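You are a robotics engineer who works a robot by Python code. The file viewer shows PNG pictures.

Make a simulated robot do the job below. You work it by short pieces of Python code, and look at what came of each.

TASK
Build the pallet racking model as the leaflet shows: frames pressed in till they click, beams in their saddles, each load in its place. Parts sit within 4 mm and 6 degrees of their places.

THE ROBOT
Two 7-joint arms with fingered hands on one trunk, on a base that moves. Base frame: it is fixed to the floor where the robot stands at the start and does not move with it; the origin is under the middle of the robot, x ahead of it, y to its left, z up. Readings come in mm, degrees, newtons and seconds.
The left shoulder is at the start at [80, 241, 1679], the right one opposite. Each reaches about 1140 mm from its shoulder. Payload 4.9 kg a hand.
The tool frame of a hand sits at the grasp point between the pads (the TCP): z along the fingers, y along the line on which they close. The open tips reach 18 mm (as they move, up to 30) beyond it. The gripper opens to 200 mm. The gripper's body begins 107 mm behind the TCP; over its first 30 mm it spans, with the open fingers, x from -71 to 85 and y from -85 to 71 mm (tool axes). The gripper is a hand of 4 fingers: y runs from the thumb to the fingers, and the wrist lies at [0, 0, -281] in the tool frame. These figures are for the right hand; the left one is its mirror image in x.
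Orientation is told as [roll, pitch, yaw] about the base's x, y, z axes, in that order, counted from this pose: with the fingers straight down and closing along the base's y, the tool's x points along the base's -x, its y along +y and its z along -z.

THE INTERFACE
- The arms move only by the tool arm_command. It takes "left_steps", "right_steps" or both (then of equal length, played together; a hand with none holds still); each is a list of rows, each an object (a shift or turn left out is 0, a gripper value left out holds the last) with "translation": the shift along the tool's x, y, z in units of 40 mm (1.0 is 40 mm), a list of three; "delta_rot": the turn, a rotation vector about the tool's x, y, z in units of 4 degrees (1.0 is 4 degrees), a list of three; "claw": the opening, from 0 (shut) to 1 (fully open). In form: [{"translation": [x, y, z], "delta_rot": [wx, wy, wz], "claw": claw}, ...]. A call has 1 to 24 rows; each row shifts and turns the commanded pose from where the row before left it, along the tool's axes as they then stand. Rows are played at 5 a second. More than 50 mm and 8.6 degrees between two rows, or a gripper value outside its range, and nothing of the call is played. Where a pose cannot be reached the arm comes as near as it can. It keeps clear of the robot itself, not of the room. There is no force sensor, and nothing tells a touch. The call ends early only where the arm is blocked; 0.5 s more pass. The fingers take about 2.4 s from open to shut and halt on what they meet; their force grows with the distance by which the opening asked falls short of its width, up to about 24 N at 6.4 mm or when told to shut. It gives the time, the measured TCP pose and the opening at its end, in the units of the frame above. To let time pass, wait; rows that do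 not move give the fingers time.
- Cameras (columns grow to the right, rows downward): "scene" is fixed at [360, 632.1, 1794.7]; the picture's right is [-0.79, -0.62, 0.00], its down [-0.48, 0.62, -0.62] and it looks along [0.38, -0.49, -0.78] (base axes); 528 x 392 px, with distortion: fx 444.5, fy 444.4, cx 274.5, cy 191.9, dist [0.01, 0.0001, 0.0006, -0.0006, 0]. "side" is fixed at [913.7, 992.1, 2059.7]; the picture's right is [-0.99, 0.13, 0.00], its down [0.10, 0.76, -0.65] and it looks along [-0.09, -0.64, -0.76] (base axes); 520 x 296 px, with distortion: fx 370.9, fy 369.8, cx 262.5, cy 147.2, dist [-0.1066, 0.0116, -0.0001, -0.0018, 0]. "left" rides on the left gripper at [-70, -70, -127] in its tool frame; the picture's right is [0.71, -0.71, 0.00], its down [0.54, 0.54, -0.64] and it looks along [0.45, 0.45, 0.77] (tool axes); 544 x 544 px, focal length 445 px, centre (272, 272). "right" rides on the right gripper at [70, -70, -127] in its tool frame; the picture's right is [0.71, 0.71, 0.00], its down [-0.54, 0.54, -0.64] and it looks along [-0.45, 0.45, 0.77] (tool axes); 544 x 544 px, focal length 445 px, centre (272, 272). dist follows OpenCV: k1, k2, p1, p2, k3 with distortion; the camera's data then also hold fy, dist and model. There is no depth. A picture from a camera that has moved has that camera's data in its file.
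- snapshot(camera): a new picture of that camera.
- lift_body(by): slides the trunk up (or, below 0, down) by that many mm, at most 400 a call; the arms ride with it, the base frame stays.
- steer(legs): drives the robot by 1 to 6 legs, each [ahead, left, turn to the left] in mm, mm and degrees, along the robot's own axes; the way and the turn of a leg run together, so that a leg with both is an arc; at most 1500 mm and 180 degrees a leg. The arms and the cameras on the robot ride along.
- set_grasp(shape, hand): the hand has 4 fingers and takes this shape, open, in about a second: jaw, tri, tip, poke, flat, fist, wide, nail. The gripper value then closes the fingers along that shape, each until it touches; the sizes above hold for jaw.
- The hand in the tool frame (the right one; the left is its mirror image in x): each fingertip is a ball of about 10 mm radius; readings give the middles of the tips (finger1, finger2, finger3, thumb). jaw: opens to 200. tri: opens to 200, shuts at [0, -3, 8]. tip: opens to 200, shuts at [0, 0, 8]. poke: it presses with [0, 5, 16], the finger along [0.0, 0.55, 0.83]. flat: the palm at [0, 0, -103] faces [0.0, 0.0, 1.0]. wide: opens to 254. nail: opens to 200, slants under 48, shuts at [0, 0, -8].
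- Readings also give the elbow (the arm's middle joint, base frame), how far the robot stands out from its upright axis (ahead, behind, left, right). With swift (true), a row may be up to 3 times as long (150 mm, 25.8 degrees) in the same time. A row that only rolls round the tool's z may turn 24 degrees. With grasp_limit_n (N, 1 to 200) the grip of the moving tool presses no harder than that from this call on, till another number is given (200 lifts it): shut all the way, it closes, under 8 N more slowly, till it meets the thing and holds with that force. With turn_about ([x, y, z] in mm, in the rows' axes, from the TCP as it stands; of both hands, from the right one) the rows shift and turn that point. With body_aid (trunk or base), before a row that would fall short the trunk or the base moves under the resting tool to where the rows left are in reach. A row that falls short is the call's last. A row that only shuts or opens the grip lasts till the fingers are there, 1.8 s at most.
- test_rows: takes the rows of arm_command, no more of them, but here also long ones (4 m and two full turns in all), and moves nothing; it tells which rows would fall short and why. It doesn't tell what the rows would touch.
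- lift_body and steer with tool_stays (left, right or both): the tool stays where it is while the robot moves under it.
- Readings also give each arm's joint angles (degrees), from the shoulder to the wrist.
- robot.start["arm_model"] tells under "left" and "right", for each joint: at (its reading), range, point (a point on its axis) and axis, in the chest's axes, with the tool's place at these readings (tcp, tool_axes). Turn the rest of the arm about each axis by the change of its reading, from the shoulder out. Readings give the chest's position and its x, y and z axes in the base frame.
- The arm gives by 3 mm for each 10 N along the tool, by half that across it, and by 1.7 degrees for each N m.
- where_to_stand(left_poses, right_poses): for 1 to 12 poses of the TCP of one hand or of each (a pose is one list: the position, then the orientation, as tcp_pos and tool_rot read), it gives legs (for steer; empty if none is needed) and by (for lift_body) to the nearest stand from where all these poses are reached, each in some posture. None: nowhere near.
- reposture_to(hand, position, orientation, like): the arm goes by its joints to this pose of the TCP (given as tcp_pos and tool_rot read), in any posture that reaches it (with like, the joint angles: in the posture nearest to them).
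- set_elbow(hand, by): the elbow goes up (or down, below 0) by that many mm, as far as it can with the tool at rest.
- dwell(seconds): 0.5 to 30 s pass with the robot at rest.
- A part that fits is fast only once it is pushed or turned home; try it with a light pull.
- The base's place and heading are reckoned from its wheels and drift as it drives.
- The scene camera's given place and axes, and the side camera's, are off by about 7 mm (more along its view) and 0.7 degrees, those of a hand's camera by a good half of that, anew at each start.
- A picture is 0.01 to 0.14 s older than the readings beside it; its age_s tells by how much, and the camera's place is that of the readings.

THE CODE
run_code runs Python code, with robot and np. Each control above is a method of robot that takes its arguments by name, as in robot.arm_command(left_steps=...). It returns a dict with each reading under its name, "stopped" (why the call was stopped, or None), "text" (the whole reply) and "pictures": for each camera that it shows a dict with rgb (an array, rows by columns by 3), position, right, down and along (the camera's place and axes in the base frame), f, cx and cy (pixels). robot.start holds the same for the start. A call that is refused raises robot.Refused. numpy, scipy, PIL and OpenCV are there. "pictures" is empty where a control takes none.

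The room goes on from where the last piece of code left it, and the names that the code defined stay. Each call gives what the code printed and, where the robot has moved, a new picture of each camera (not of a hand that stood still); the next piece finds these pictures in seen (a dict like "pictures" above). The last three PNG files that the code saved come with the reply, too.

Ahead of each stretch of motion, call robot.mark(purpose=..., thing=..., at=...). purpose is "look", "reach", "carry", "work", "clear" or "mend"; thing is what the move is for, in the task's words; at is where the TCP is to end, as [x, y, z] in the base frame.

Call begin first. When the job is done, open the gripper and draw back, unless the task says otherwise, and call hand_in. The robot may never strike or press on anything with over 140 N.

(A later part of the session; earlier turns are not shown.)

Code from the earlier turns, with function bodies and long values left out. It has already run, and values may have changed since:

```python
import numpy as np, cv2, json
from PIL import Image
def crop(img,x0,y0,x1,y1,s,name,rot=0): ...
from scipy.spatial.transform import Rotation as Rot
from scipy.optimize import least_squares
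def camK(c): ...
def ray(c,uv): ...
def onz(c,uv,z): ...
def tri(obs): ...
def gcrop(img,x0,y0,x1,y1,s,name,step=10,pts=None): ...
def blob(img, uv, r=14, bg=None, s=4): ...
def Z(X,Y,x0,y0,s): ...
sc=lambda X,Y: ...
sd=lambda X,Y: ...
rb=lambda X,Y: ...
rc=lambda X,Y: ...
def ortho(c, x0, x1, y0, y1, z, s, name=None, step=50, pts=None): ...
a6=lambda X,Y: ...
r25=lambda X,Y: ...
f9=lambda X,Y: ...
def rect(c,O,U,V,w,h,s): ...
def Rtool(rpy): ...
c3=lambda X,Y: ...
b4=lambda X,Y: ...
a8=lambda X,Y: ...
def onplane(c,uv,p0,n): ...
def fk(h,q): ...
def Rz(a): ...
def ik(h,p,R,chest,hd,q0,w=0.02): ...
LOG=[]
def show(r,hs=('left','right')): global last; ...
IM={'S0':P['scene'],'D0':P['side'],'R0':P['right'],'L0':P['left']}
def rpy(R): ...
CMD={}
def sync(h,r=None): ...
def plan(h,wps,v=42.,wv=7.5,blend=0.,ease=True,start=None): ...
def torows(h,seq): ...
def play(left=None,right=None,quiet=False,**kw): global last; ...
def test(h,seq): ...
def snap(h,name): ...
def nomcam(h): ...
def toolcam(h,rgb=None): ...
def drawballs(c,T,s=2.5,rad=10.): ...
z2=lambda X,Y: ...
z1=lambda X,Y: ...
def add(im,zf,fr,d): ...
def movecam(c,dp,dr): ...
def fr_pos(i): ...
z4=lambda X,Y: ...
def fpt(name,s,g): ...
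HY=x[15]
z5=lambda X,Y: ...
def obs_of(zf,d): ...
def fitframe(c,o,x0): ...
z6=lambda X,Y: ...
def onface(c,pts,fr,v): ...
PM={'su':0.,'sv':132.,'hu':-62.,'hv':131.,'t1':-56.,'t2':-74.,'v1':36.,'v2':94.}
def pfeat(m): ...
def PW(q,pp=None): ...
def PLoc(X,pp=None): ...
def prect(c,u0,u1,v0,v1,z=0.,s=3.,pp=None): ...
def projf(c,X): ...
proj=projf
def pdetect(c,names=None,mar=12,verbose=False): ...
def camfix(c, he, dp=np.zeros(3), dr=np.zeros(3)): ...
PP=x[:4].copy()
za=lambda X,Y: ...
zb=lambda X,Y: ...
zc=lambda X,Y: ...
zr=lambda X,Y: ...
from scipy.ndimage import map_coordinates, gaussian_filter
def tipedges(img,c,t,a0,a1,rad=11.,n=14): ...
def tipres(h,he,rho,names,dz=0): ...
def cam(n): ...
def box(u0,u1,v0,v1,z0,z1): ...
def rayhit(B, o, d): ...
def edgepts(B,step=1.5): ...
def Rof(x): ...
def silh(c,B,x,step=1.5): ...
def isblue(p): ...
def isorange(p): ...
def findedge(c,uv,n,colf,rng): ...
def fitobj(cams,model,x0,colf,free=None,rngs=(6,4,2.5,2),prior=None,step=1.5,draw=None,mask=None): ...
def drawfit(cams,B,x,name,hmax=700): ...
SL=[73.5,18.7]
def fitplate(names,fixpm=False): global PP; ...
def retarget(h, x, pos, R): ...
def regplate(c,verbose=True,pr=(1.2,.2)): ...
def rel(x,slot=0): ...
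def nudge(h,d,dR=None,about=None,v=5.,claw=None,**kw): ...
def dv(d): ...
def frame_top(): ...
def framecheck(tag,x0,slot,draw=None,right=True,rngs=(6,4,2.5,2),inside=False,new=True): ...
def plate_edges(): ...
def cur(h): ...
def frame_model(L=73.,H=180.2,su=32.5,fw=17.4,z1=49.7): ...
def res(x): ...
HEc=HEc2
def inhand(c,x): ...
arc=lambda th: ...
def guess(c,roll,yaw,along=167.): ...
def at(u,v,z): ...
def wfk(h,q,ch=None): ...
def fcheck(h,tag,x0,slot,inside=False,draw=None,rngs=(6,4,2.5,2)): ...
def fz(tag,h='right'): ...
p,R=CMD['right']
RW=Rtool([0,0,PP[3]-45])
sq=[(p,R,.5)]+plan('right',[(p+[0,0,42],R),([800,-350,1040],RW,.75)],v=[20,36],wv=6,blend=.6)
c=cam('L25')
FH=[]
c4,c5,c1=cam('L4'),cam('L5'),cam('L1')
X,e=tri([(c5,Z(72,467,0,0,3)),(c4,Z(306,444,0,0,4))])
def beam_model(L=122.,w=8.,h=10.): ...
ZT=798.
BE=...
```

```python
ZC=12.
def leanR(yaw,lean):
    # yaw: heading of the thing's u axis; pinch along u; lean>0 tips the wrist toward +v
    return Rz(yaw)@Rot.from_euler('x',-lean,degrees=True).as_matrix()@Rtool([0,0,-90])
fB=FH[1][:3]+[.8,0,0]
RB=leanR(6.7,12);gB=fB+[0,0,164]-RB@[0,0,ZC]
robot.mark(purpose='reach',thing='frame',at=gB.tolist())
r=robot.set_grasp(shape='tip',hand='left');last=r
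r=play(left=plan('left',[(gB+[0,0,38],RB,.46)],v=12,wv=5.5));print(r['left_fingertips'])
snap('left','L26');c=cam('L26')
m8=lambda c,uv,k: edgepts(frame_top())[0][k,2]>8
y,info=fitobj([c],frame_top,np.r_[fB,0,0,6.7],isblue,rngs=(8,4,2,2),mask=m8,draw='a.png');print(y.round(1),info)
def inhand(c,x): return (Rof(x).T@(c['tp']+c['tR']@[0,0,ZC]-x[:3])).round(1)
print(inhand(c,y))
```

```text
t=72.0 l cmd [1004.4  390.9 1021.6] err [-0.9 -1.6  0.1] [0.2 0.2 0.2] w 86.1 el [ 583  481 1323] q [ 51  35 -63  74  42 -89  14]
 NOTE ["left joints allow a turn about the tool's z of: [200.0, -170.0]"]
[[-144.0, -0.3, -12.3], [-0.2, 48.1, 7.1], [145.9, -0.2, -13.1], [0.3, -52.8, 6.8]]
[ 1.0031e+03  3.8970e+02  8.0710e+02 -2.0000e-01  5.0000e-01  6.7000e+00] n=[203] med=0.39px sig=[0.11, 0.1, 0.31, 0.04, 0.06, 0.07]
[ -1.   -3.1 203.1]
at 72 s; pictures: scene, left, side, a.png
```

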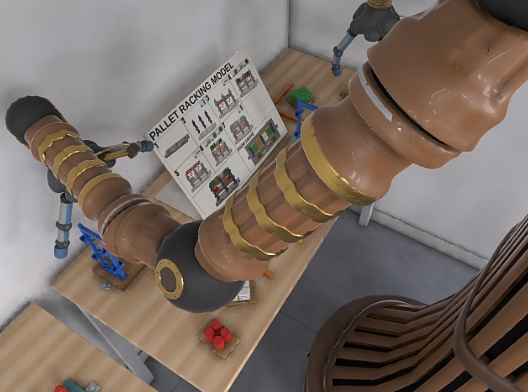

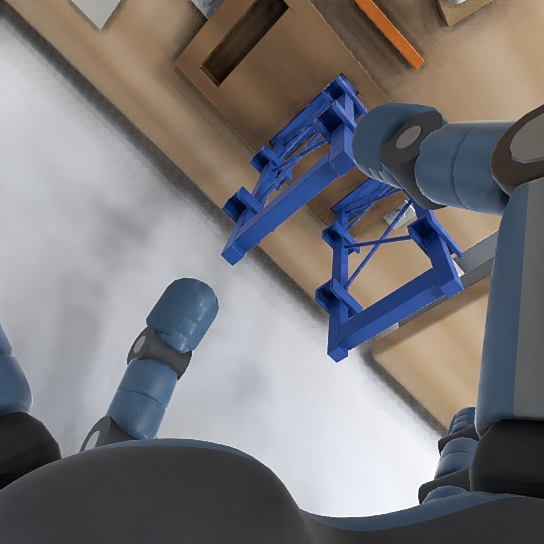

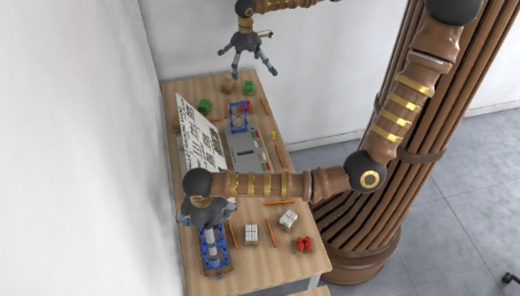

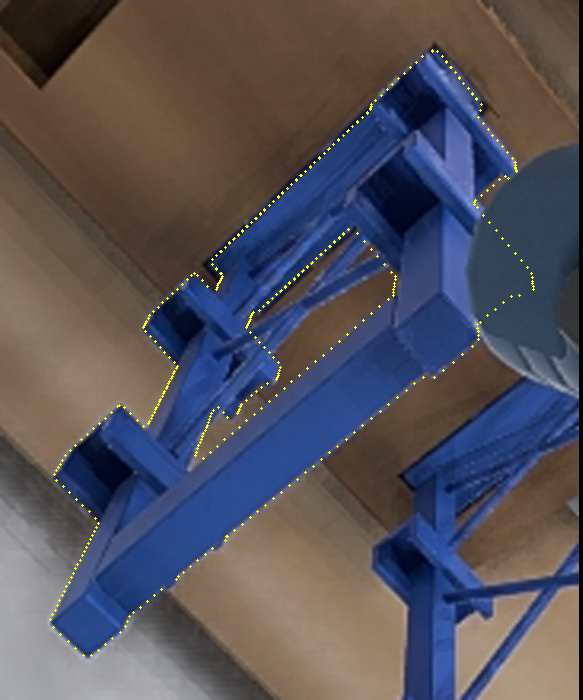

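```python
p,R=CMD['left'];g=p+dv([1,2.6,-39])
sq=plan('left',[(p+dv([1,2.6,-14]),R,.5),(g,R)],v=13)+[(g,R,None),(g,R,0.)]
r=play(left=sq,grasp_limit_n=12);print(r['left_fingertips'])
snap('left','L27');c=cam('L27')
y,info=fitobj([c],frame_top,y,isblue,rngs=(8,4,2,2),mask=m8,draw='a.png');print(y.round(1).tolist(),info,inhand(c,y))
```

```text
t=75.2 l cmd [1005.1  393.6  982.6] err [-0.6 -1.   0.3] [0.2 0.1 0.1] w 70.2 el [ 588  475 1322] q [ 50  35 -64  68  43 -83  12]
 NOTE ["left joints allow a turn about the tool's z of: [190.0, -170.0]"]
[[-133.4, 0.1, -3.2], [0.6, 44.5, 6.8], [134.9, 0.4, -5.2], [0.3, -43.0, 7.9]]
[1006.0, 391.1, 803.6, -0.5, 1.4, 6.6] n=[193] med=0.39px sig=[0.17, 0.1, 0.4, 0.04, 0.05, 0.06] [ -5.2  -2.3 167.4]
at 75 s; pictures: scene, left, side, a.png
```

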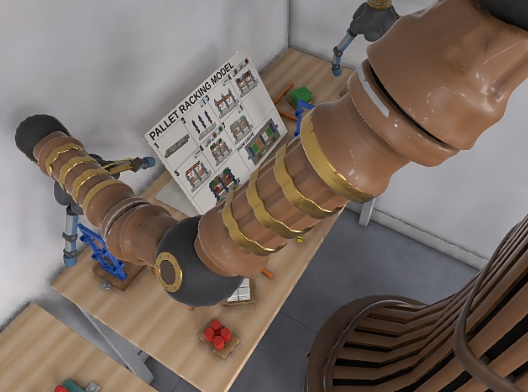

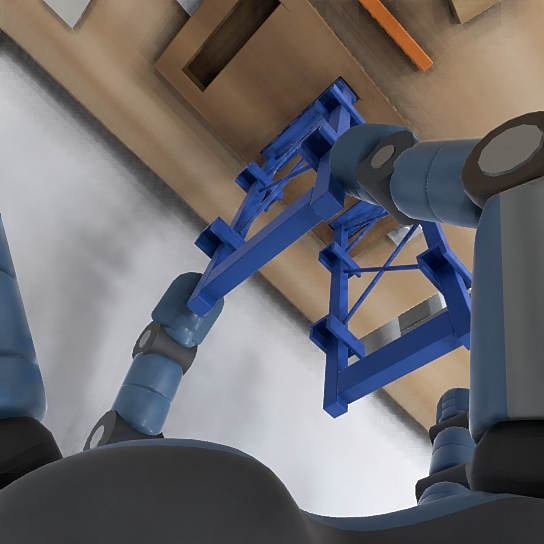

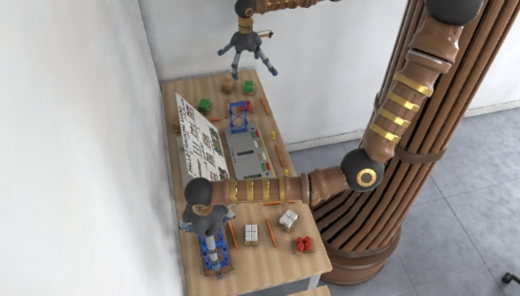

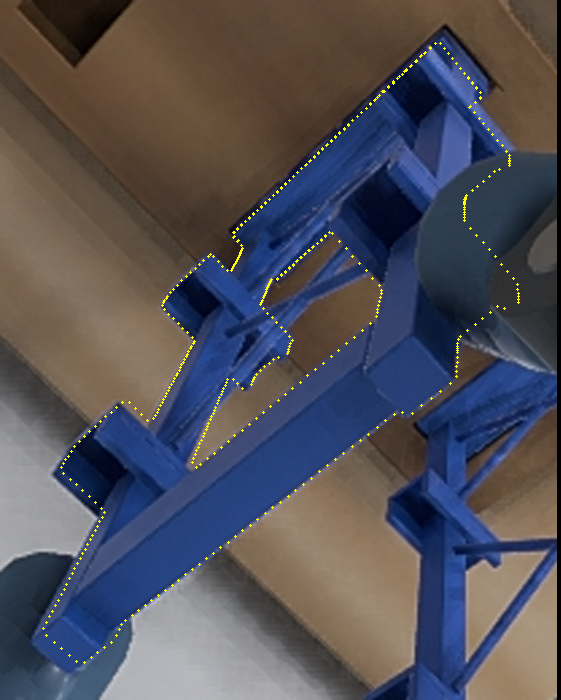

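```python
def score(cams,model,x,colf,mask=None):
    s=0
    for c in cams:
        k,uv,n=silh(c,model(*x[6:]),x)
        if len(k)==0: continue
        off,good=findedge(c,uv,n,colf,2)
        if mask: good&=mask(c,uv,k)
        s+=np.exp(-(off[good]/.6)**2/2).sum()
    return s
def mfit(cams,model,x0,colf,starts,draw=None,**kw):
    best=None
    for d in starts:
        x1=np.array(x0,float);x1[:len(d)]+=d
        try: x,info=fitobj(cams,model,x1,colf,**kw)
        except Exception as e_: continue
        s=score(cams,model,x,colf,kw.get('mask'))
        if best is None or s>best[0]: best=(s,x,info)
    if draw: drawfit(cams,model(*best[1][6:]),best[1],draw,520)
    return best[1],'score=%d '%best[0]+best[2]
ST=[[0,0,0],[0,0,4],[0,0,-4],[2,0,2],[-2,0,2],[0,2,2],[0,-2,2]]
y,info=mfit([c],frame_top,np.r_[1003.5,389.7,808,0,0,6.7],isblue,ST,rngs=(6,4,3,2,2),mask=m8,draw='a.png');print(y.round(1).tolist(),info,inhand(c,y))
```

```text
[1003.5, 390.0, 809.6, -0.1, 1.8, 6.9] score=149 n=[206] med=0.30px sig=[0.1, 0.09, 0.18, 0.03, 0.04, 0.06] [ -3.5  -0.5 161.6]
at 75 s; pictures: a.png
```

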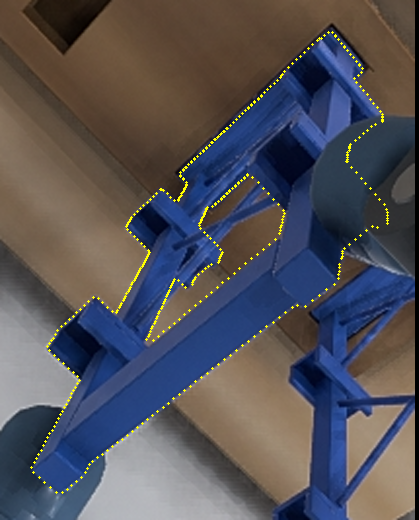

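```python
def plate_obs(c):
    Pq,Nq,Ks=plate_edges();cc=regplate(c,False,pr=(2,.3))
    if 'reg' not in cc: return None
    W=PW(Pq);Nw=Nq@Rz(PP[3]).T;Tw=np.cross(Nw,[0,0,1.]);col=np.array([k[1] for k in Ks]);g=c['rgb'].astype(float)
    uv=proj(cc,W);t=proj(cc,W+Tw*.5)-uv;t/=np.linalg.norm(t,axis=1)[:,None];n=np.c_[-t[:,1],t[:,0]]
    n*=np.sign(((proj(cc,W+Nw*.5)-uv)*n).sum(1))[:,None]
    ss=np.arange(-5,5.01,.25);q=uv[:,None]+ss[None,:,None]*n[:,None]
    pr_=np.stack([map_coordinates(g[...,k],[q[...,1],q[...,0]],order=1,mode='constant',cval=0) for k in range(3)],-1)
    r_,g_,b_=pr_.transpose(2,0,1);lum=pr_.mean(2);grey=(np.ptp(pr_,axis=2)<20)&(lum>72)&(lum<175)
    ins=np.select([col[:,None]==k for k in'kgrbw'],[(lum<62)&(np.ptp(pr_,axis=2)<22)&(lum>3),(g_-r_>30)&(g_-b_>25),(r_-g_>55)&(abs(g_-b_)<22),(r_-b_>35)&(r_-g_<55)&(g_>b_+15),(lum>150)&(np.ptp(pr_,axis=2)<20)],False).astype(bool)
    feat=np.select([col[:,None]==k for k in'kgrbw'],[-lum,g_-(r_+b_)/2,r_-g_,r_-b_,lum]);dd=-gaussian_filter(feat,(0,2.2),order=(0,1))*4
    ok=np.zeros_like(grey);ok[:,10:-10]=ins[:,:-20]&grey[:,20:];ok[:,:12]=ok[:,-12:]=False
    pk=np.zeros_like(ok);pk[:,1:-1]=(dd[:,1:-1]>=dd[:,:-2])&(dd[:,1:-1]>=dd[:,2:])
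    sc_=dd*(ok&pk);i=sc_.argmax(1);good=(sc_.max(1)>6)&(uv>5).all(1)&(uv<538).all(1)&((W-cc['position'])@cc['along']>20)
    return Pq[good],Nq[good],np.array([k[0][0] in'ab' for k in Ks])[good],(uv+ss[i][:,None]*n)[good],n[good]
def obj_obs(c,model,x,colf,mask=None):
    B=model(*x[6:]);k,uv,n=silh(c,B,x);off,good=findedge(c,uv,n,colf,2)
    if mask: good&=mask(c,uv,k)
    return edgepts(B)[0][k[good]],(uv+off[:,None]*n)[good],n[good]
BO=[] # (image, kind, data)
for n,sk in(('R3',()),('R4',()),('L6',('slotR',)),('L7',('slotR',)),('L8',('slotR',)),('L9',('slotR',)),('L10',('slotR',)),('L11',('slotR','slotM')),('R12',('slotR','slotM')),('R14',('slotR',)),('R15',()),('R16',()),('R17',('slotR',)),('R18',('slotR',)),('R19',('slotR',)),('R20',('slotR',)),('R25',('slotR',))):
    SKIP=set(sk);o=plate_obs(cam(n))
    if o is not None: BO.append((n,'plate',o))
SKIP={'slotR'}
OB0={'fB':np.r_[1003.5,389,808,0,0,6.7],'fA':np.r_[995.5,463.8,808,0,0,6.7],'fl':np.r_[PW([5.6,-136.5,13]),-90,0,PP[3]-3.9],'fR':np.r_[PW([0,-PM['sv'],-1.5]),0,0,PP[3]]}
for n,k in(('L3','fB'),('L3','fA'),('L4','fB'),('L5','fB'),('L25','fB'),('L25','fA'),('L26','fB'),('L26','fA'),('L27','fA'),('L11','fl'),('R11','fl'),('R12','fl'),('R23','fR'),('R24','fR'),('R25','fR')):
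    c_=cam(n);mod=frame_model if k=='fl' else frame_top;mk=None if k=='fl' else m8
    x,info=mfit([c_],mod,OB0[k],isblue,ST[:3],rngs=(8,4,2,2),mask=mk,prior=[4,4,4,.7,.7,.7]);print(n,k,(x-OB0[k]).round(1).tolist(),info[:30])
    BO.append((n,k,obj_obs(c_,mod,x,isblue,mk)))
```

```text
plate not seen
L3 fB [-0.5, 0.0, -0.5, -0.0, 0.4, -0.2] score=289 n=[351] med=0.20px s
L3 fA [-1.6, 0.0, -0.2, 0.0, 0.6, 0.1] score=376 n=[413] med=0.17px s
L4 fB [-0.0, -1.3, 0.2, -0.3, 0.6, 0.1] score=137 n=[190] med=0.22px s
L5 fB [-0.5, -0.0, -1.2, -0.2, 0.7, 0.1] score=152 n=[219] med=0.40px s
L25 fB [0.4, -0.5, -0.1, 0.1, 0.4, 0.0] score=397 n=[433] med=0.16px s
L25 fA [0.1, -0.0, -1.2, 0.2, 0.4, 0.0] score=211 n=[295] med=0.37px s
L26 fB [-0.4, 0.7, -1.0, -0.3, 0.6, -0.0] score=143 n=[202] med=0.37px s
L26 fA [-0.9, 1.2, -1.0, -0.2, 0.2, -0.5] score=247 n=[332] med=0.34px s
L27 fA [-0.4, 1.2, -4.9, -1.3, 1.1, 0.6] score=268 n=[338] med=0.27px s
L11 fl [0.3, 1.1, -1.2, -0.0, -0.1, -0.0] score=614 n=[724] med=0.23px s
R11 fl [-1.6, 0.9, 0.8, -0.7, 0.3, -0.3] score=448 n=[545] med=0.22px s
R12 fl [-0.1, -1.1, -0.8, 0.7, -0.2, 0.1] score=483 n=[601] med=0.23px s
R23 fR [1.4, -2.4, -4.5, 0.9, 1.0, -0.2] score=214 n=[288] med=0.33px s
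R24 fR [3.7, -2.8, -2.1, 0.0, -0.6, 0.8] score=190 n=[308] med=0.47px s
R25 fR [0.8, 1.1, -0.1, -0.1, 0.1, -1.0] score=166 n=[252] med=0.47px s
at 75 s; pictures: none, as the robot has not moved
```

```python
def cam0(n):
    global HEc
    sv=HEc;HEc={'left':np.zeros(6),'right':np.zeros(6)}
    try: return cam(n)
    finally: HEc=sv
def bundle(BO,OB0,pinch=()):
    global PP,HEc
    names=sorted({b[0] for b in BO});C0={n:cam0(n) for n in names};ok=list(OB0);hh={'L':'left','R':'right'}
    def unpack(x):
        he={'left':x[:6],'right':x[6:12]};pp=x[12:16];sc=x[16];tg=x[17];rho=x[18];dz=x[19]
        ob={k:OB0[k]+np.r_[x[20+4*i:23+4*i],0,0,x[23+4*i]] for i,k in enumerate(ok)};o=20+4*len(ok)
        return he,pp,sc,tg,rho,dz,ob,{n:x[o+6*i:o+6*i+6] for i,n in enumerate(names)}
    def rob(r,s): return np.sign(r)*np.sqrt(2*(np.sqrt(1+(r/s)**2)-1))
    def f(x):
        he,pp,sc,tg,rho,dz,ob,ds=unpack(x);cs={n:camfix(C0[n],he[hh[n[0]]],ds[n][:3],ds[n][3:]) for n in names};out=[]
        for n,k,d in BO:
            if k=='plate': W=PW(d[0]*sc+d[1]*(d[2]*tg)[:,None],pp);e,nn=d[3],d[4]
            else: W=ob[k][:3]+(d[0]*sc)@Rof(ob[k]).T;e,nn=d[1],d[2]
            out.append(rob(((proj(cs[n],W)-e)*nn).sum(1),.4)*.35)
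        out.append(rob(tipres('left',he['left'],rho,['L0','L2','L4'],dz),1)*.3);out.append(rob(tipres('right',he['right'],rho,['R','R12'],dz),1)*.3)
        out.append(np.concatenate([ds[n]/[.8,.8,.8,.1,.1,.1] for n in names]));out.append(x[:12]/([3,3,6,.3,.3,.3]*2));out.append([dz/1.,(sc-1)/.02])
        return np.concatenate(out)
    x0=np.r_[HEc['left'],HEc['right'],PP,1,-.35,11.5,0,np.zeros(4*len(ok)+6*len(names))]
    s=least_squares(f,x0,max_nfev=15);he,pp,sc,tg,rho,dz,ob,ds=unpack(s.x);sg=np.sqrt(np.diag(np.linalg.inv(s.jac.T@s.jac)))
    print('he',{h:he[h].round(2).tolist() for h in he},'sig',sg[:12].round(2).tolist());print('plate',pp.round(2),sg[12:16].round(2),'scale %.4f +- %.4f'%(sc,sg[16]),round(tg,2),round(rho,2),round(dz,2))
    print({k:v.round(1).tolist() for k,v in ob.items()});print('pose noise rms',np.sqrt(np.mean(np.array(list(ds.values()))**2,0)).round(2))
    for h in he: print(h,camfix(toolcam(h),he[h])['position'].round(1))
    return he,pp,sc,ob
BO2=[b for b in BO if not(b[0] in('R23','R24','L27') and b[1]!='plate')]
he,pp,sc,ob=bundle(BO2,OB0)
```

```text
he {'left': [0.79, 1.43, -3.58, -0.18, -0.1, -0.05], 'right': [-1.4, -3.67, 4.4, -0.31, -0.16, 0.08]} sig [0.32, 0.59, 0.96, 0.05, 0.07, 0.08, 0.47, 0.66, 0.96, 0.07, 0.08, 0.08]
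plate [844.71 -33.77 813.48   6.62] [0.47 0.46 1.03 0.1 ] scale 0.9936 +- 0.0021 -0.34 11.41 -0.05
{'fB': [1003.3, 388.7, 811.4, 0.0, 0.0, 6.6], 'fA': [994.5, 463.1, 811.6, 0.0, 0.0, 6.6], 'fl': [865.7, -167.4, 826.3, -90.0, 0.0, 2.7], 'fR': [861.6, -161.7, 811.7, 0.0, 0.0, 5.6]}
pose noise rms [0.31 0.55 0.3  0.07 0.04 0.02]
left [ -70.3  -71.4 -130.7]
right [  69.   -71.  -121.3]
at 75 s; pictures: none, as the robot has not moved
```

```python
import inspect
src='''
def bundle(BO,OB0,ssc=.0005):
    names=sorted({b[0] for b in BO});C0={n:cam0(n) for n in names};ok=list(OB0);hh={'L':'left','R':'right'}
    def unpack(x):
        he={'left':x[:6],'right':x[6:12]};pp=x[12:16];sc=x[16];tg=x[17];rho=x[18];dz=x[19]
        ob={k:OB0[k]+np.r_[x[20+4*i:23+4*i],0,0,x[23+4*i]] for i,k in enumerate(ok)};o=20+4*len(ok)
        return he,pp,sc,tg,rho,dz,ob,{n:x[o+6*i:o+6*i+6] for i,n in enumerate(names)}
    def rob(r,s): return np.sign(r)*np.sqrt(2*(np.sqrt(1+(r/s)**2)-1))
    def f(x):
        he,pp,sc,tg,rho,dz,ob,ds=unpack(x);cs={n:camfix(C0[n],he[hh[n[0]]],ds[n][:3],ds[n][3:]) for n in names};out=[]
        for n,k,d in BO:
            if k=='plate': W=PW(d[0]*sc+d[1]*(d[2]*tg)[:,None],pp);e,nn=d[3],d[4]
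            else: W=ob[k][:3]+(d[0]*sc)@Rof(ob[k]).T;e,nn=d[1],d[2]
            out.append(rob(((proj(cs[n],W)-e)*nn).sum(1),.4)*.35)
        out.append(rob(tipres('left',he['left'],rho,['L0','L2','L4'],dz),1)*.3);out.append(rob(tipres('right',he['right'],rho,['R','R12'],dz),1)*.3)
        out.append(np.concatenate([ds[n]/[.8,.8,.8,.1,.1,.1] for n in names]));out.append(x[:12]/([3,3,6,.3,.3,.3]*2));out.append([dz/1.,(sc-1)/ssc])
        return np.concatenate(out)
    x0=np.r_[HEc['left'],HEc['right'],PP,1,-.35,11.5,0,np.zeros(4*len(ok)+6*len(names))]
    s=least_squares(f,x0,max_nfev=15);he,pp,sc,tg,rho,dz,ob,ds=unpack(s.x)
    print('he',{h:he[h].round(2).tolist() for h in he});print('plate',pp.round(2),'scale %.4f'%sc,round(rho,2),round(dz,2))
    print({k:v.round(1).tolist() for k,v in ob.items()})
    for h in he: print(h,camfix(toolcam(h),he[h])['position'].round(1))
    return he,pp,sc,ob
'''
exec(src)
he,pp,sc,ob=bundle(BO2,OB0)
HEc={h:he[h].copy() for h in he};PP=pp.copy()
c=cam('L27')
y,info=mfit([c],frame_top,np.r_[1003.5,389.7,811,0,1,6.7],isblue,ST,rngs=(6,4,3,2,2),mask=m8);print(y.round(1).tolist(),info,inhand(c,y))
p1,R1=retarget('left',y,PW([0,0,20]),Rz(PP[3]));print(p1,rpy(R1))
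```

```text
he {'left': [0.86, 1.49, -4.68, -0.17, -0.1, -0.04], 'right': [-1.41, -4.13, 3.03, -0.34, -0.16, 0.08]}
plate [844.39 -32.84 812.54   6.62] scale 0.9997 11.28 0.01
{'fB': [1003.3, 388.9, 810.1, 0.0, 0.0, 6.6], 'fA': [994.4, 463.6, 810.3, 0.0, 0.0, 6.6], 'fl': [865.5, -167.3, 825.4, -90.0, 0.0, 2.7], 'fR': [861.6, -161.0, 810.1, 0.0, 0.0, 5.6]}
left [ -70.7  -71.9 -131.5]
right [  69.9  -71.9 -122. ]
[1002.8, 389.9, 811.9, 0.1, 1.5, 6.9] score=148 n=[204] med=0.31px sig=[0.1, 0.09, 0.18, 0.03, 0.04, 0.06] [ -1.8   0.4 159.3]
[ 842.13478984  -29.24615235 1003.23846119] [  1.56243757 -12.1058954  -83.85913187]
at 75 s; pictures: none, as the robot has not moved
```

```python
robot.mark(purpose='carry',thing='frame',at=(p1+[0,0,-22]).tolist())
p,R=CMD['left']
sq=plan('left',[(p+[0,0,30],R),([900,345,1050],R1),([850,130,1040],R1),(p1+[0,0,6],R1),(p1,R1)],v=[14,34,38,34,10],blend=.7)
r=play(left=sq);print(r['left_fingertips'])
def fcheck(h,tag,x0,slot,inside=False,draw=None,rngs=(8,4,2.5,2),starts=ST[:5],new=True):
    n=h[0].upper()+tag
    if new: snap(h,n)
    c0=cam(n);c=regplate(c0)
    mod=frame_top if inside else frame_model
    y,info=mfit([c],mod,x0,isblue,starts,rngs=rngs,mask=m8 if inside else None,draw=draw);print(rel(y,slot),info[:34],'pinch',inhand(c0,y-np.r_[c['position']-c0['position'],0,0,0]));return y
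SKIP={'slotR','slotM'}
y=fcheck('left','28',np.r_[PW([0,0,20]),0,0,PP[3]],0,draw='a.png')
```

```text
t=79.8 l cmd [ 842.1  -29.2 1003.2] err [-0.3 -2.8 -0.8] [0.1 0.1 0. ] w 70.2 el [ 540  327 1259] q [ 28  19 -74  93  24 -87  55]
 NOTE ["left joints allow a turn about the tool's z of: [290.0, -130.0]"]
[[-115.3, 0.1, 6.5], [0.7, 44.6, 8.0], [116.4, -0.4, 6.3], [0.3, -43.0, 7.9]]
  reg n=225 [0.15, -0.74, 0.37, -0.0, 0.07, 0.07, -0.39] med 0.13
[0.6, -0.5, 18.7, 0.3, -0.2, 0.2] score=213 n=[288] med=0.32px sig=[ pinch [-1.500e+00  1.000e-01  1.598e+02]
at 80 s; pictures: scene, left, side, a.png
```

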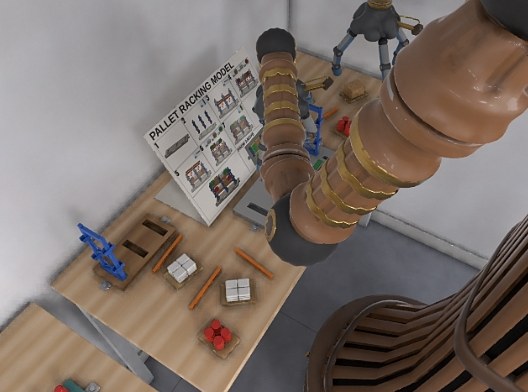

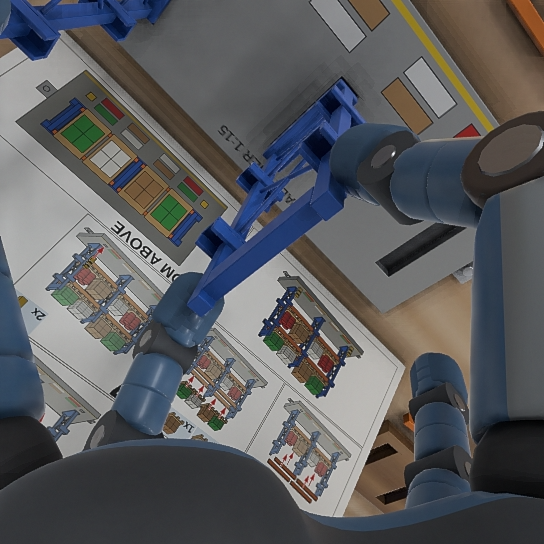

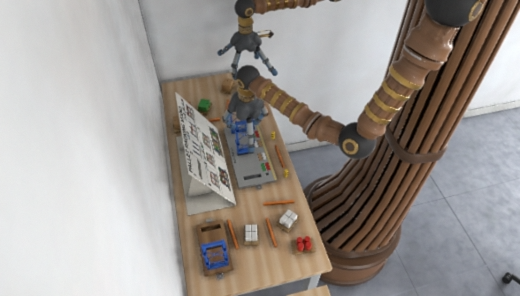

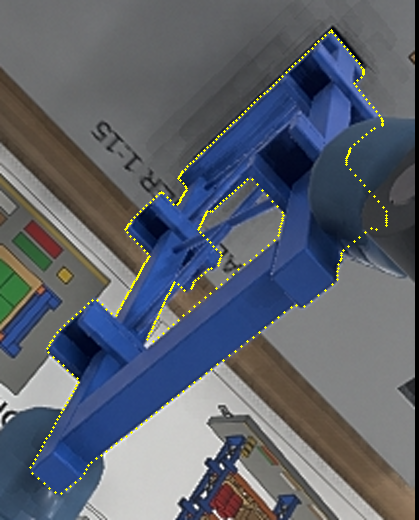

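```python
p,R=CMD['left']
r=play(left=plan('left',[(p+dv([-.5,.4,-5]),R),(p+dv([-.5,.4,-16]),R)],v=[4,3],ease=False))
y=fcheck('left','29',np.r_[PW([0,0,3]),0,0,PP[3]],0,inside=True)
```

```text
t=81.4 l cmd [841.6 -28.9 987.2] err [ 1.1 -1.   0.5] [0.1 0.1 0. ] w 70.2 el [ 539  326 1260] q [ 28  19 -74  91  24 -85  54]
 NOTE ["left joints allow a turn about the tool's z of: [290.0, -130.0]"]
  reg n=227 [0.17, -0.19, -0.36, 0.08, 0.04, 0.13, -0.39] med 0.16
[1.8, 1.2, 1.7, 0.2, -0.4, -0.0] score=147 n=[227] med=0.46px sig=[ pinch [ -2.   -0.5 160.6]
at 81 s; pictures: scene, left, side
```

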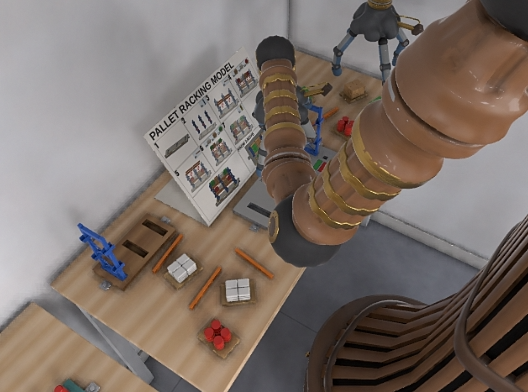

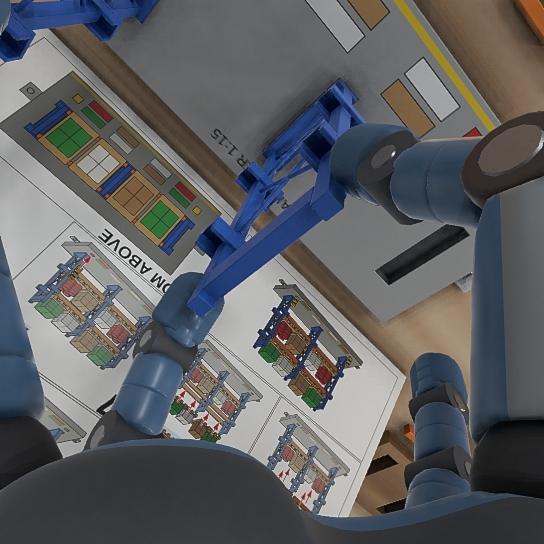

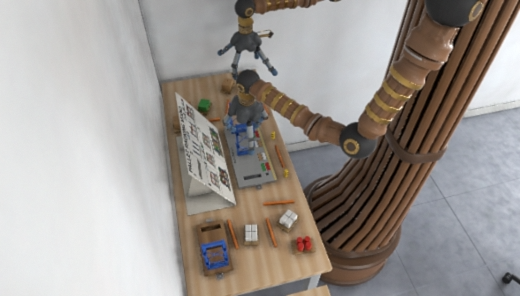

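```python
robot.mark(purpose='work',thing='frame',at=(CMD['left'][0]+[0,0,-4]).tolist())
p,R=CMD['left']
r=play(left=[(p+dv([-.1*k,-.12*k,-2.4*k]),R,0.) for k in range(1,7)],grasp_limit_n=24);print(r['left_fingertips'])
y=fcheck('left','30',np.r_[PW([0,0,-2]),0,0,PP[3]],0,inside=True)
```

```text
t=82.8 l cmd [841.1 -29.7 972.8] err [ 1.1 -0.1  7.4] [-0.   0.1  0.3] w 69.7 el [ 533  326 1257] q [ 28  18 -74  90  24 -84  54]
 NOTE ["left joints allow a turn about the tool's z of: [290.0, -130.0]"]
[[-116.0, -0.2, 5.6], [-0.7, 44.2, 7.2], [114.8, 0.4, 6.3], [-0.4, -41.4, 6.3]]
  reg n=237 [-0.38, -0.81, -0.25, 0.07, 0.02, 0.01, -0.39] med 0.17
[2.7, 0.9, -4.9, 0.1, -0.2, -0.5] score=155 n=[227] med=0.27px sig=[ pinch [ -3.5  -0.7 160.5]
at 83 s; pictures: scene, left, side
```

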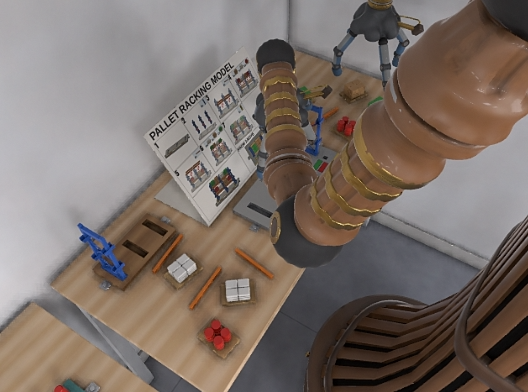

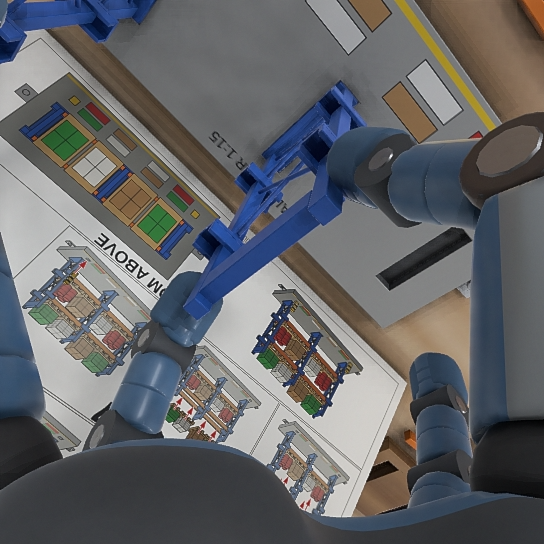

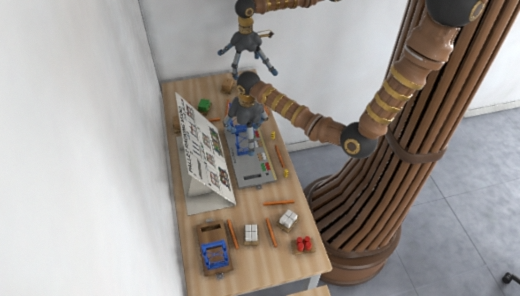

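```python
def pulltest(h):
    p,R=CMD[h]
    play(**{h:[(p+[0,0,2.8*k],R,None) for k in range(1,4)]},quiet=True)
    p,R=CMD[h]
    play(**{h:[(p,R,0.)]+[(p+[0,0,2*k],R,None) for k in range(1,5)]},grasp_limit_n=2)
pulltest('left')
y=fcheck('left','31',np.r_[PW([0,0,-2]),0,0,PP[3]],0,inside=True,draw='a.png')
```

```text
NOTE ["left joints allow a turn about the tool's z of: [290.0, -130.0]"]
 t=85.1 l cmd [841.1 -29.7 989.2] err [ 0.4 -1.4 -2.6] [0.1 0.3 0.2] w 69.9 el [ 533  326 1257] q [ 28  18 -74  91  24 -86  54]
 NOTE ["left joints allow a turn about the tool's z of: [290.0, -130.0]"]
  reg n=227 [-0.66, -0.82, 0.34, 0.15, 0.06, 0.08, -0.4] med 0.17
[3.0, 0.9, -5.7, -0.0, -0.2, -0.5] score=154 n=[225] med=0.31px sig=[ pinch [ -4.6  -2.2 168.9]
at 85 s; pictures: scene, left, side, a.png
```

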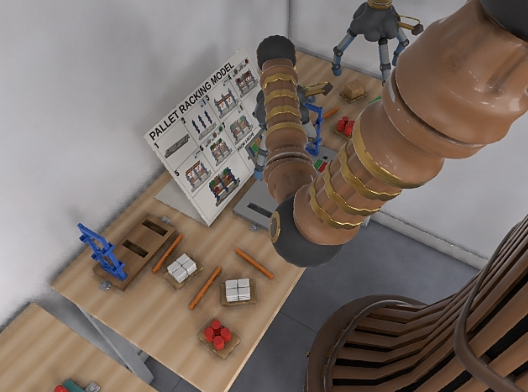

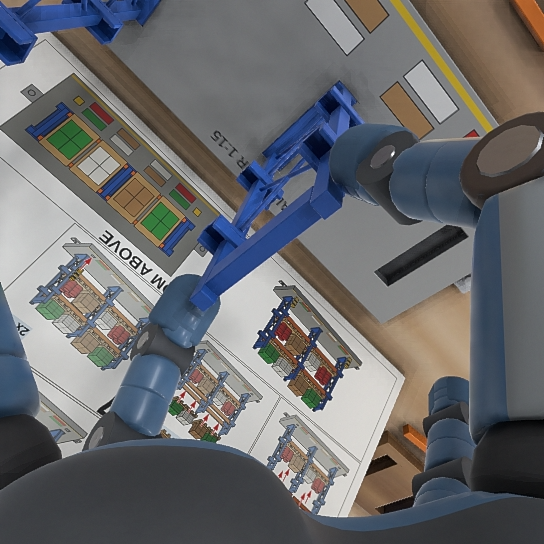

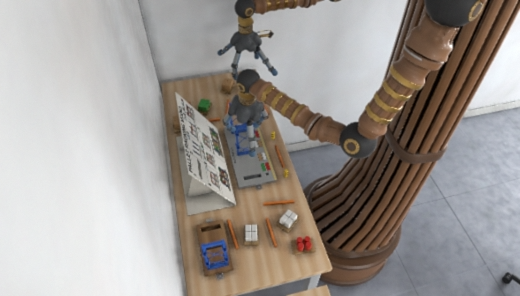

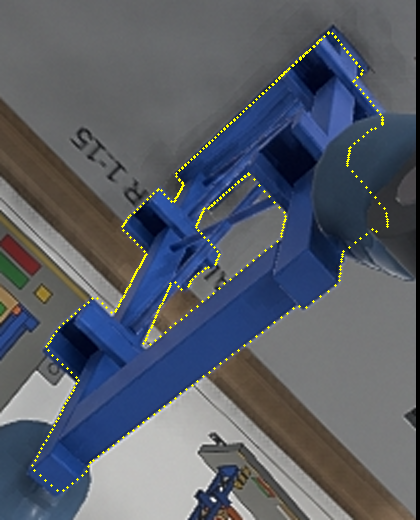

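```python
fA=ob['fA'][:3]
RB=leanR(6.6,12);gA=fA+[0,0,162]-RB@[0,0,ZC]+[0.5,1.5,0]
p,R=CMD['left']
robot.mark(purpose='clear',thing='frame',at=(p+[0,0,45]).tolist())
r=play(left=[(p,R,.5)]+plan('left',[(p+[0,0,45],R)],v=20,ease=False),grasp_limit_n=200,quiet=True)
robot.mark(purpose='reach',thing='frame',at=gA.tolist())
sq=plan('left',[([880,280,1050],RB),(gA+[0,0,42],RB)],v=42,blend=1.2)
r=play(left=sq);print(r['left_fingertips'])
snap('left','L32');c=cam('L32')
y,info=mfit([c],frame_top,ob['fA'],isblue,ST[:5],rngs=(6,4,2,2),mask=m8,prior=[3,3,1,.4,.4,.5]);print(y.round(1).tolist(),info,inhand(c,y))
```

```text
NOTE ["left joints allow a turn about the tool's z of: [290.0, -120.0]"]
 t=90.7 l cmd [ 994.7  467.6 1026.1] err [-1.6  0.7  1. ] [-0.2  0.2  0.3] w 99.8 el [ 568  510 1334] q [ 57  37 -62  72  44 -89   8]
 NOTE ["left joints allow a turn about the tool's z of: [190.0, -180.0]"]
[[-146.0, -0.7, -13.4], [-0.1, 59.7, 7.9], [146.1, -0.3, -13.1], [-0.8, -59.1, 7.7]]
[993.1, 463.8, 810.0, 0.1, 0.1, 6.7] score=151 n=[197] med=0.26px sig=[0.1, 0.08, 0.25, 0.03, 0.05, 0.06] [  1.   2. 205.]
at 91 s; pictures: scene, left, side
```

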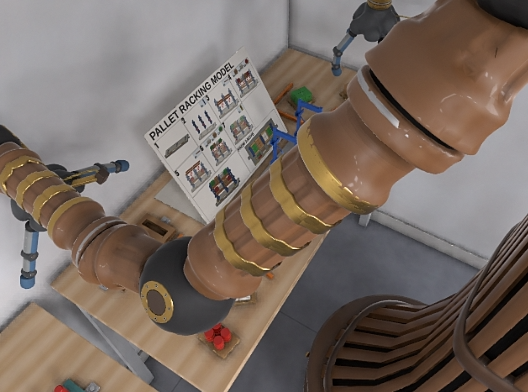

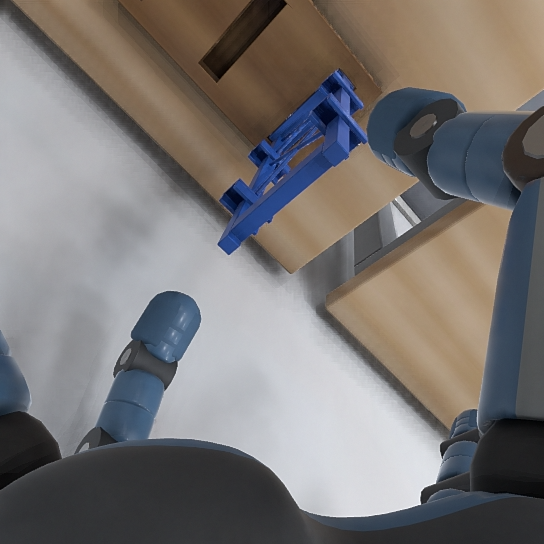

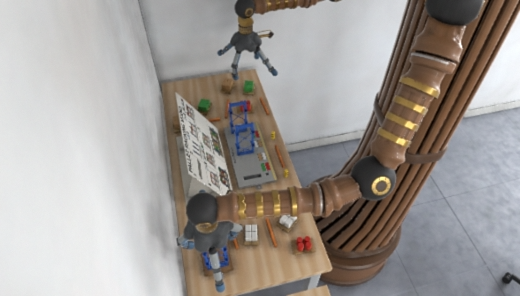

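```python
p,R=CMD['left'];g=p+dv([-1,-1.7,-43])
sq=plan('left',[(g,R)],v=14)+[(g,R,None),(g,R,0.)]
r=play(left=sq,grasp_limit_n=12);print(r['left_fingertips'])
snap('left','L33');c=cam('L33')
y,info=mfit([c],frame_top,y+[0,0,1,0,0,0],isblue,ST,rngs=(6,4,3,2,2),mask=m8,prior=[3,3,1.5,1,2,1]);print(y.round(1).tolist(),info,inhand(c,y))
ih=inhand(c,y)
if abs(ih[1])<2.2 and 66<r['left_grip_width']<74:
    p1,R1=retarget('left',y,PW([0,PM['sv'],20]),Rz(PP[3]));print(p1,rpy(R1))
    robot.mark(purpose='carry',thing='frame',at=(p1+[0,0,-22]).tolist())
    p,R=CMD['left']
    sq=plan('left',[(p+[0,0,30],R),([890,390,1050],R1),([835,190,1035],R1),(p1+[0,0,6],R1),(p1,R1)],v=[14,34,38,30,10],blend=.7)
    r=play(left=sq);print(r['left_fingertips'])
    SKIP={'slotR','slotM','slotL'}
    y=fcheck('left','34',np.r_[PW([0,PM['sv'],20]),0,0,PP[3]],1,draw='a.png')
```

```text
t=94.9 l cmd [993.9 465.8 983.1] err [-2.3 -0.1  0.5] [0.2 0.1 0.3] w 69.5 el [ 573  495 1328] q [ 55  36 -62  66  43 -84   5]
 NOTE ["left joints allow a turn about the tool's z of: [190.0, -180.0]"]
[[-117.1, -0.1, 6.9], [0.3, 44.0, 8.3], [116.3, 0.2, 5.7], [0.5, -42.9, 7.9]]
[993.2, 464.4, 812.5, 0.5, 1.1, 6.6] score=159 n=[208] med=0.29px sig=[0.11, 0.08, 0.19, 0.03, 0.04, 0.05] [ -3.    0.5 159.8]
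[ 826.56554286  100.40245595 1003.05271098] [  1.10322846 -12.47375941 -83.57902412]
 t=99.5 l cmd [ 826.6  100.4 1003.1] err [ 0.1 -0.1 -0.3] [0.2 0.  0.3] w 69.4 el [ 426  306 1232] q [  82    4 -102  103   14  -95   29]
 NOTE ["left joints allow a turn about the tool's z of: [290.0, -140.0]"]
[[-116.0, -0.3, 6.6], [0.3, 44.0, 8.3], [115.1, -0.6, 6.2], [0.5, -42.9, 7.9]]
  reg n=76 [-0.02, -0.38, -0.19, -0.08, 0.0, 0.01, -0.33] med 0.11
[0.7, -0.4, 17.5, 0.0, -0.0, 0.0] score=216 n=[282] med=0.27px sig=[ pinch [ -3.1   0.6 160.3]
at 99 s; pictures: scene, left, side, a.png
```

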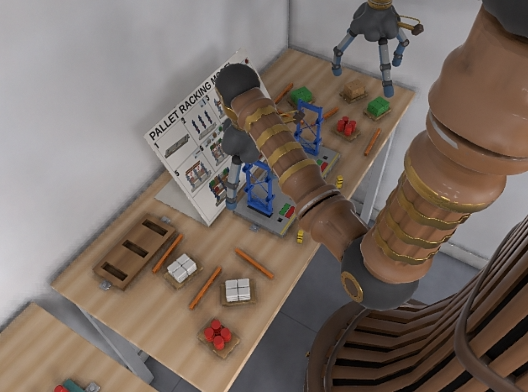

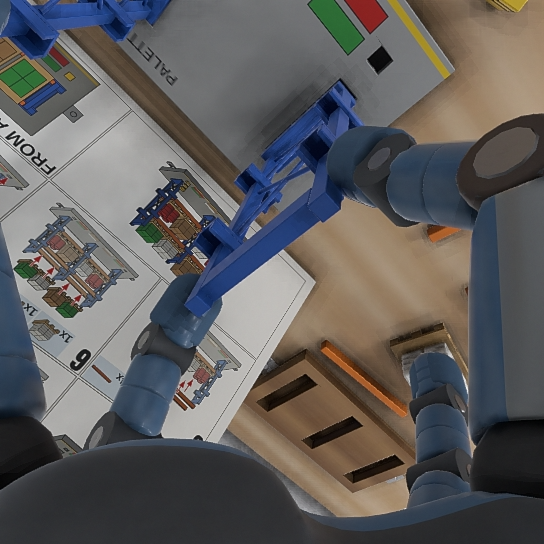

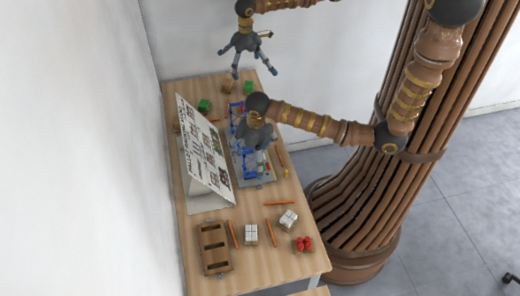

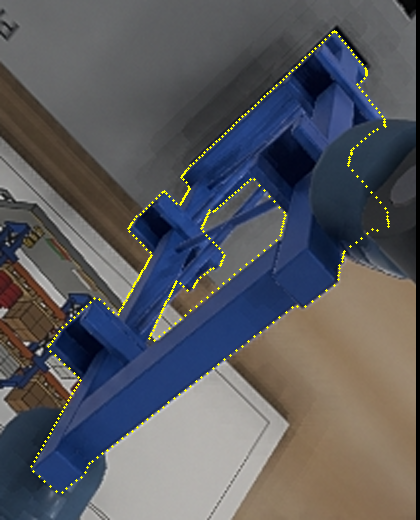

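```python
p,R=CMD['left']
r=play(left=plan('left',[(p+dv([-.6,.1,-4]),R),(p+dv([-.6,.1,-15]),R)],v=[4,3],ease=False))
y=fcheck('left','35',np.r_[PW([0,PM['sv'],2.5]),0,0,PP[3]],1,inside=True)
if rel(y,1)[2]<5.5 and LOG[-1][4][2]<2.5:
    robot.mark(purpose='work',thing='frame',at=(CMD['left'][0]+[0,0,-4]).tolist())
    p,R=CMD['left']
    r=play(left=[(p+dv([-.1*k,-.12*k,-2.5*k]),R,0.) for k in range(1,7)],grasp_limit_n=24)
    y=fcheck('left','36',np.r_[PW([0,PM['sv'],-2]),0,0,PP[3]],1,inside=True)
    pulltest('left')
    y=fcheck('left','37',np.r_[PW([0,PM['sv'],-2]),0,0,PP[3]],1,inside=True)
```

```text
t=100.6 l cmd [826.  100.4 988.1] err [-0.7 -0.7  3.6] [0.1 0.  0.3] w 69.6 el [ 427  310 1235] q [  82    4 -103  101   15  -93   30]
 NOTE ["left joints allow a turn about the tool's z of: [280.0, -140.0]"]
  reg n=79 [-0.34, -0.51, -0.14, -0.1, 0.05, 0.0, -0.36] med 0.14
[2.2, -0.8, 2.9, -0.2, -0.2, -0.2] score=143 n=[212] med=0.26px sig=[ pinch [ -4.6  -0.7 163.8]
at 101 s; pictures: scene, left, side
```

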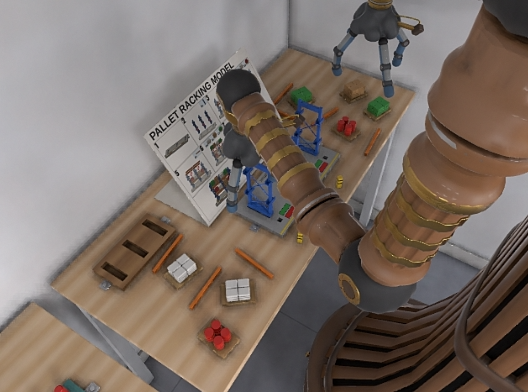

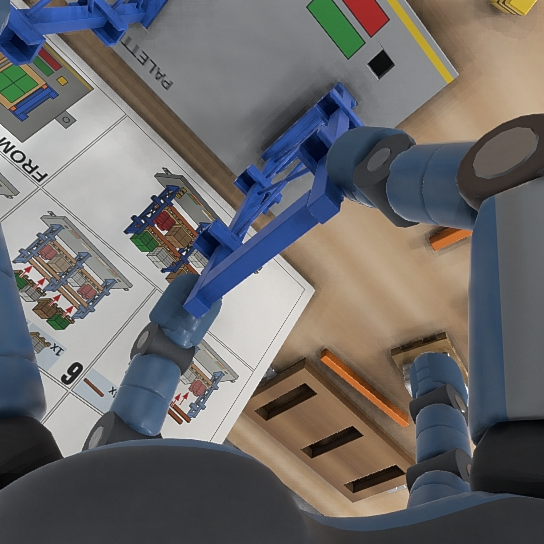

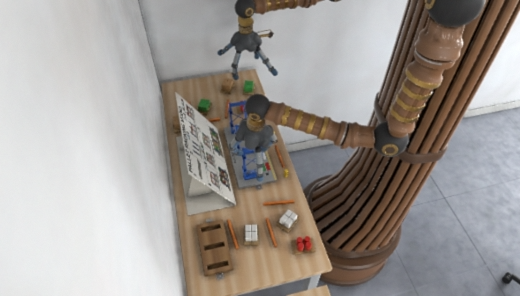

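```python
snap('right','R35')
def overlay(c,pts3,x0,y0,x1,y1,s,name,lines=True):
    im=cv2.resize(c['rgb'][y0:y1,x0:x1],None,fx=s,fy=s,interpolation=cv2.INTER_CUBIC).copy()
    for q in pts3:
        uv=(proj(c,q)-[x0,y0]+.5)*s-.5
        for p_ in uv: cv2.drawMarker(im,tuple(np.round(p_).astype(int)),(255,255,0),cv2.MARKER_CROSS,9,1)
    Image.fromarray(im).save(name)
slot=lambda i:PW([[a*SL[0]/2,i*PM['sv']+b*SL[1]/2,0] for a,b in((-1,-1),(-1,1),(1,1),(1,-1))])
overlay(regplate(cam('L35')),[slot(1)],245,65,375,185,7,'a.png')
overlay(regplate(cam('L29')),[slot(0)],245,65,375,185,7,'b.png')
```

```text
reg n=79 [-0.34, -0.51, -0.14, -0.1, 0.05, 0.0, -0.36] med 0.14
  reg n=147 [-0.07, 0.21, -0.29, 0.01, 0.01, 0.06, -0.4] med 0.12
at 101 s; pictures: a.png, b.png
```

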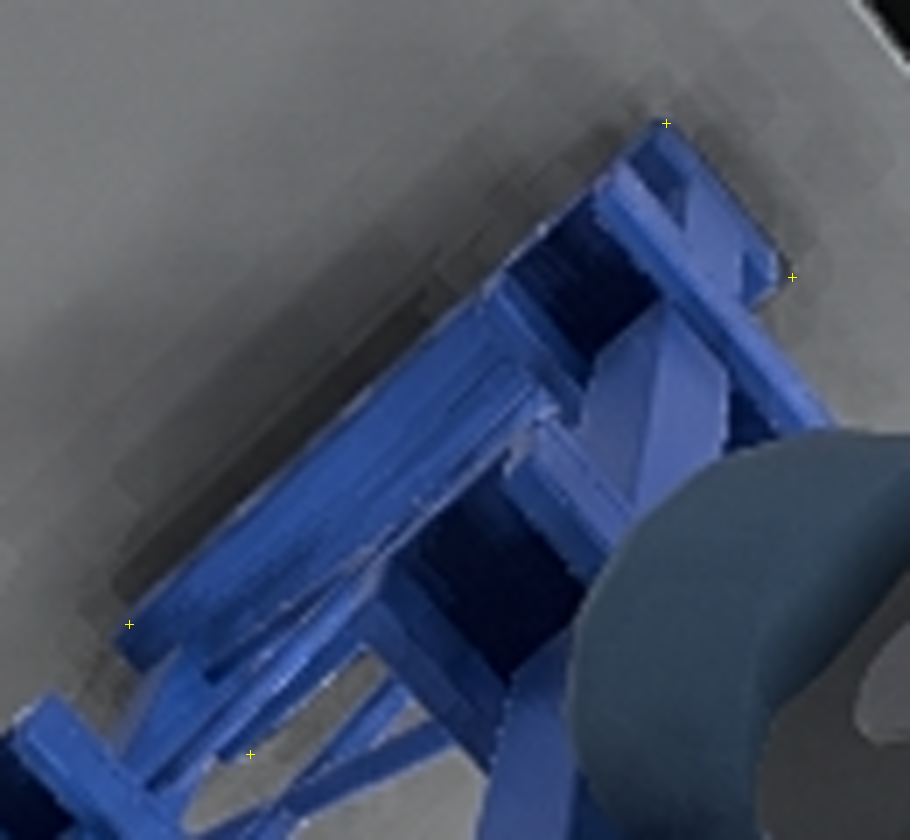

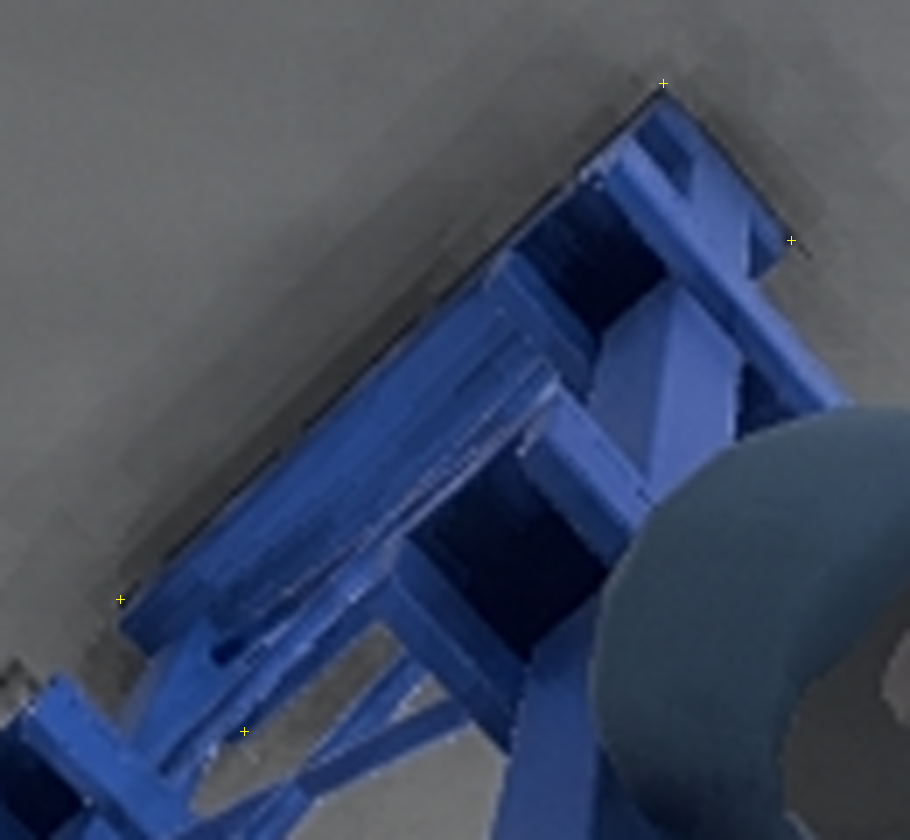

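```python
p,R=CMD['left']
r=play(left=[(p+dv(d),R,None) for d in([0,0,3],[0,.3,5.5],[0,1.3,6],[0,1.3,4],[0,1.3,2],[0,1.3,0],[0,1.3,-1])])
y=fcheck('left','36',np.r_[PW([0,PM['sv'],1.5]),0,0,PP[3]],1,inside=True)
overlay(regplate(cam('L36')),[slot(1)],245,65,375,185,5,'a.png')
```

```text
t=102.5 l cmd [825.8 101.7 987.1] err [-0.8 -0.2 -0.8] [0.2 0.2 0.3] w 69.6 el [ 423  309 1232] q [  84    4 -104  101   15  -93   29]
 NOTE ["left joints allow a turn about the tool's z of: [280.0, -140.0]"]
  reg n=78 [0.44, -0.65, -0.2, -0.12, -0.07, -0.0, -0.36] med 0.13
[0.7, 0.4, 1.7, 0.1, -0.2, -0.0] score=144 n=[205] med=0.33px sig=[ pinch [ -3.1   0.7 160.1]
  reg n=78 [0.44, -0.65, -0.2, -0.12, -0.07, -0.0, -0.36] med 0.13
at 102 s; pictures: scene, left, side, a.png
```

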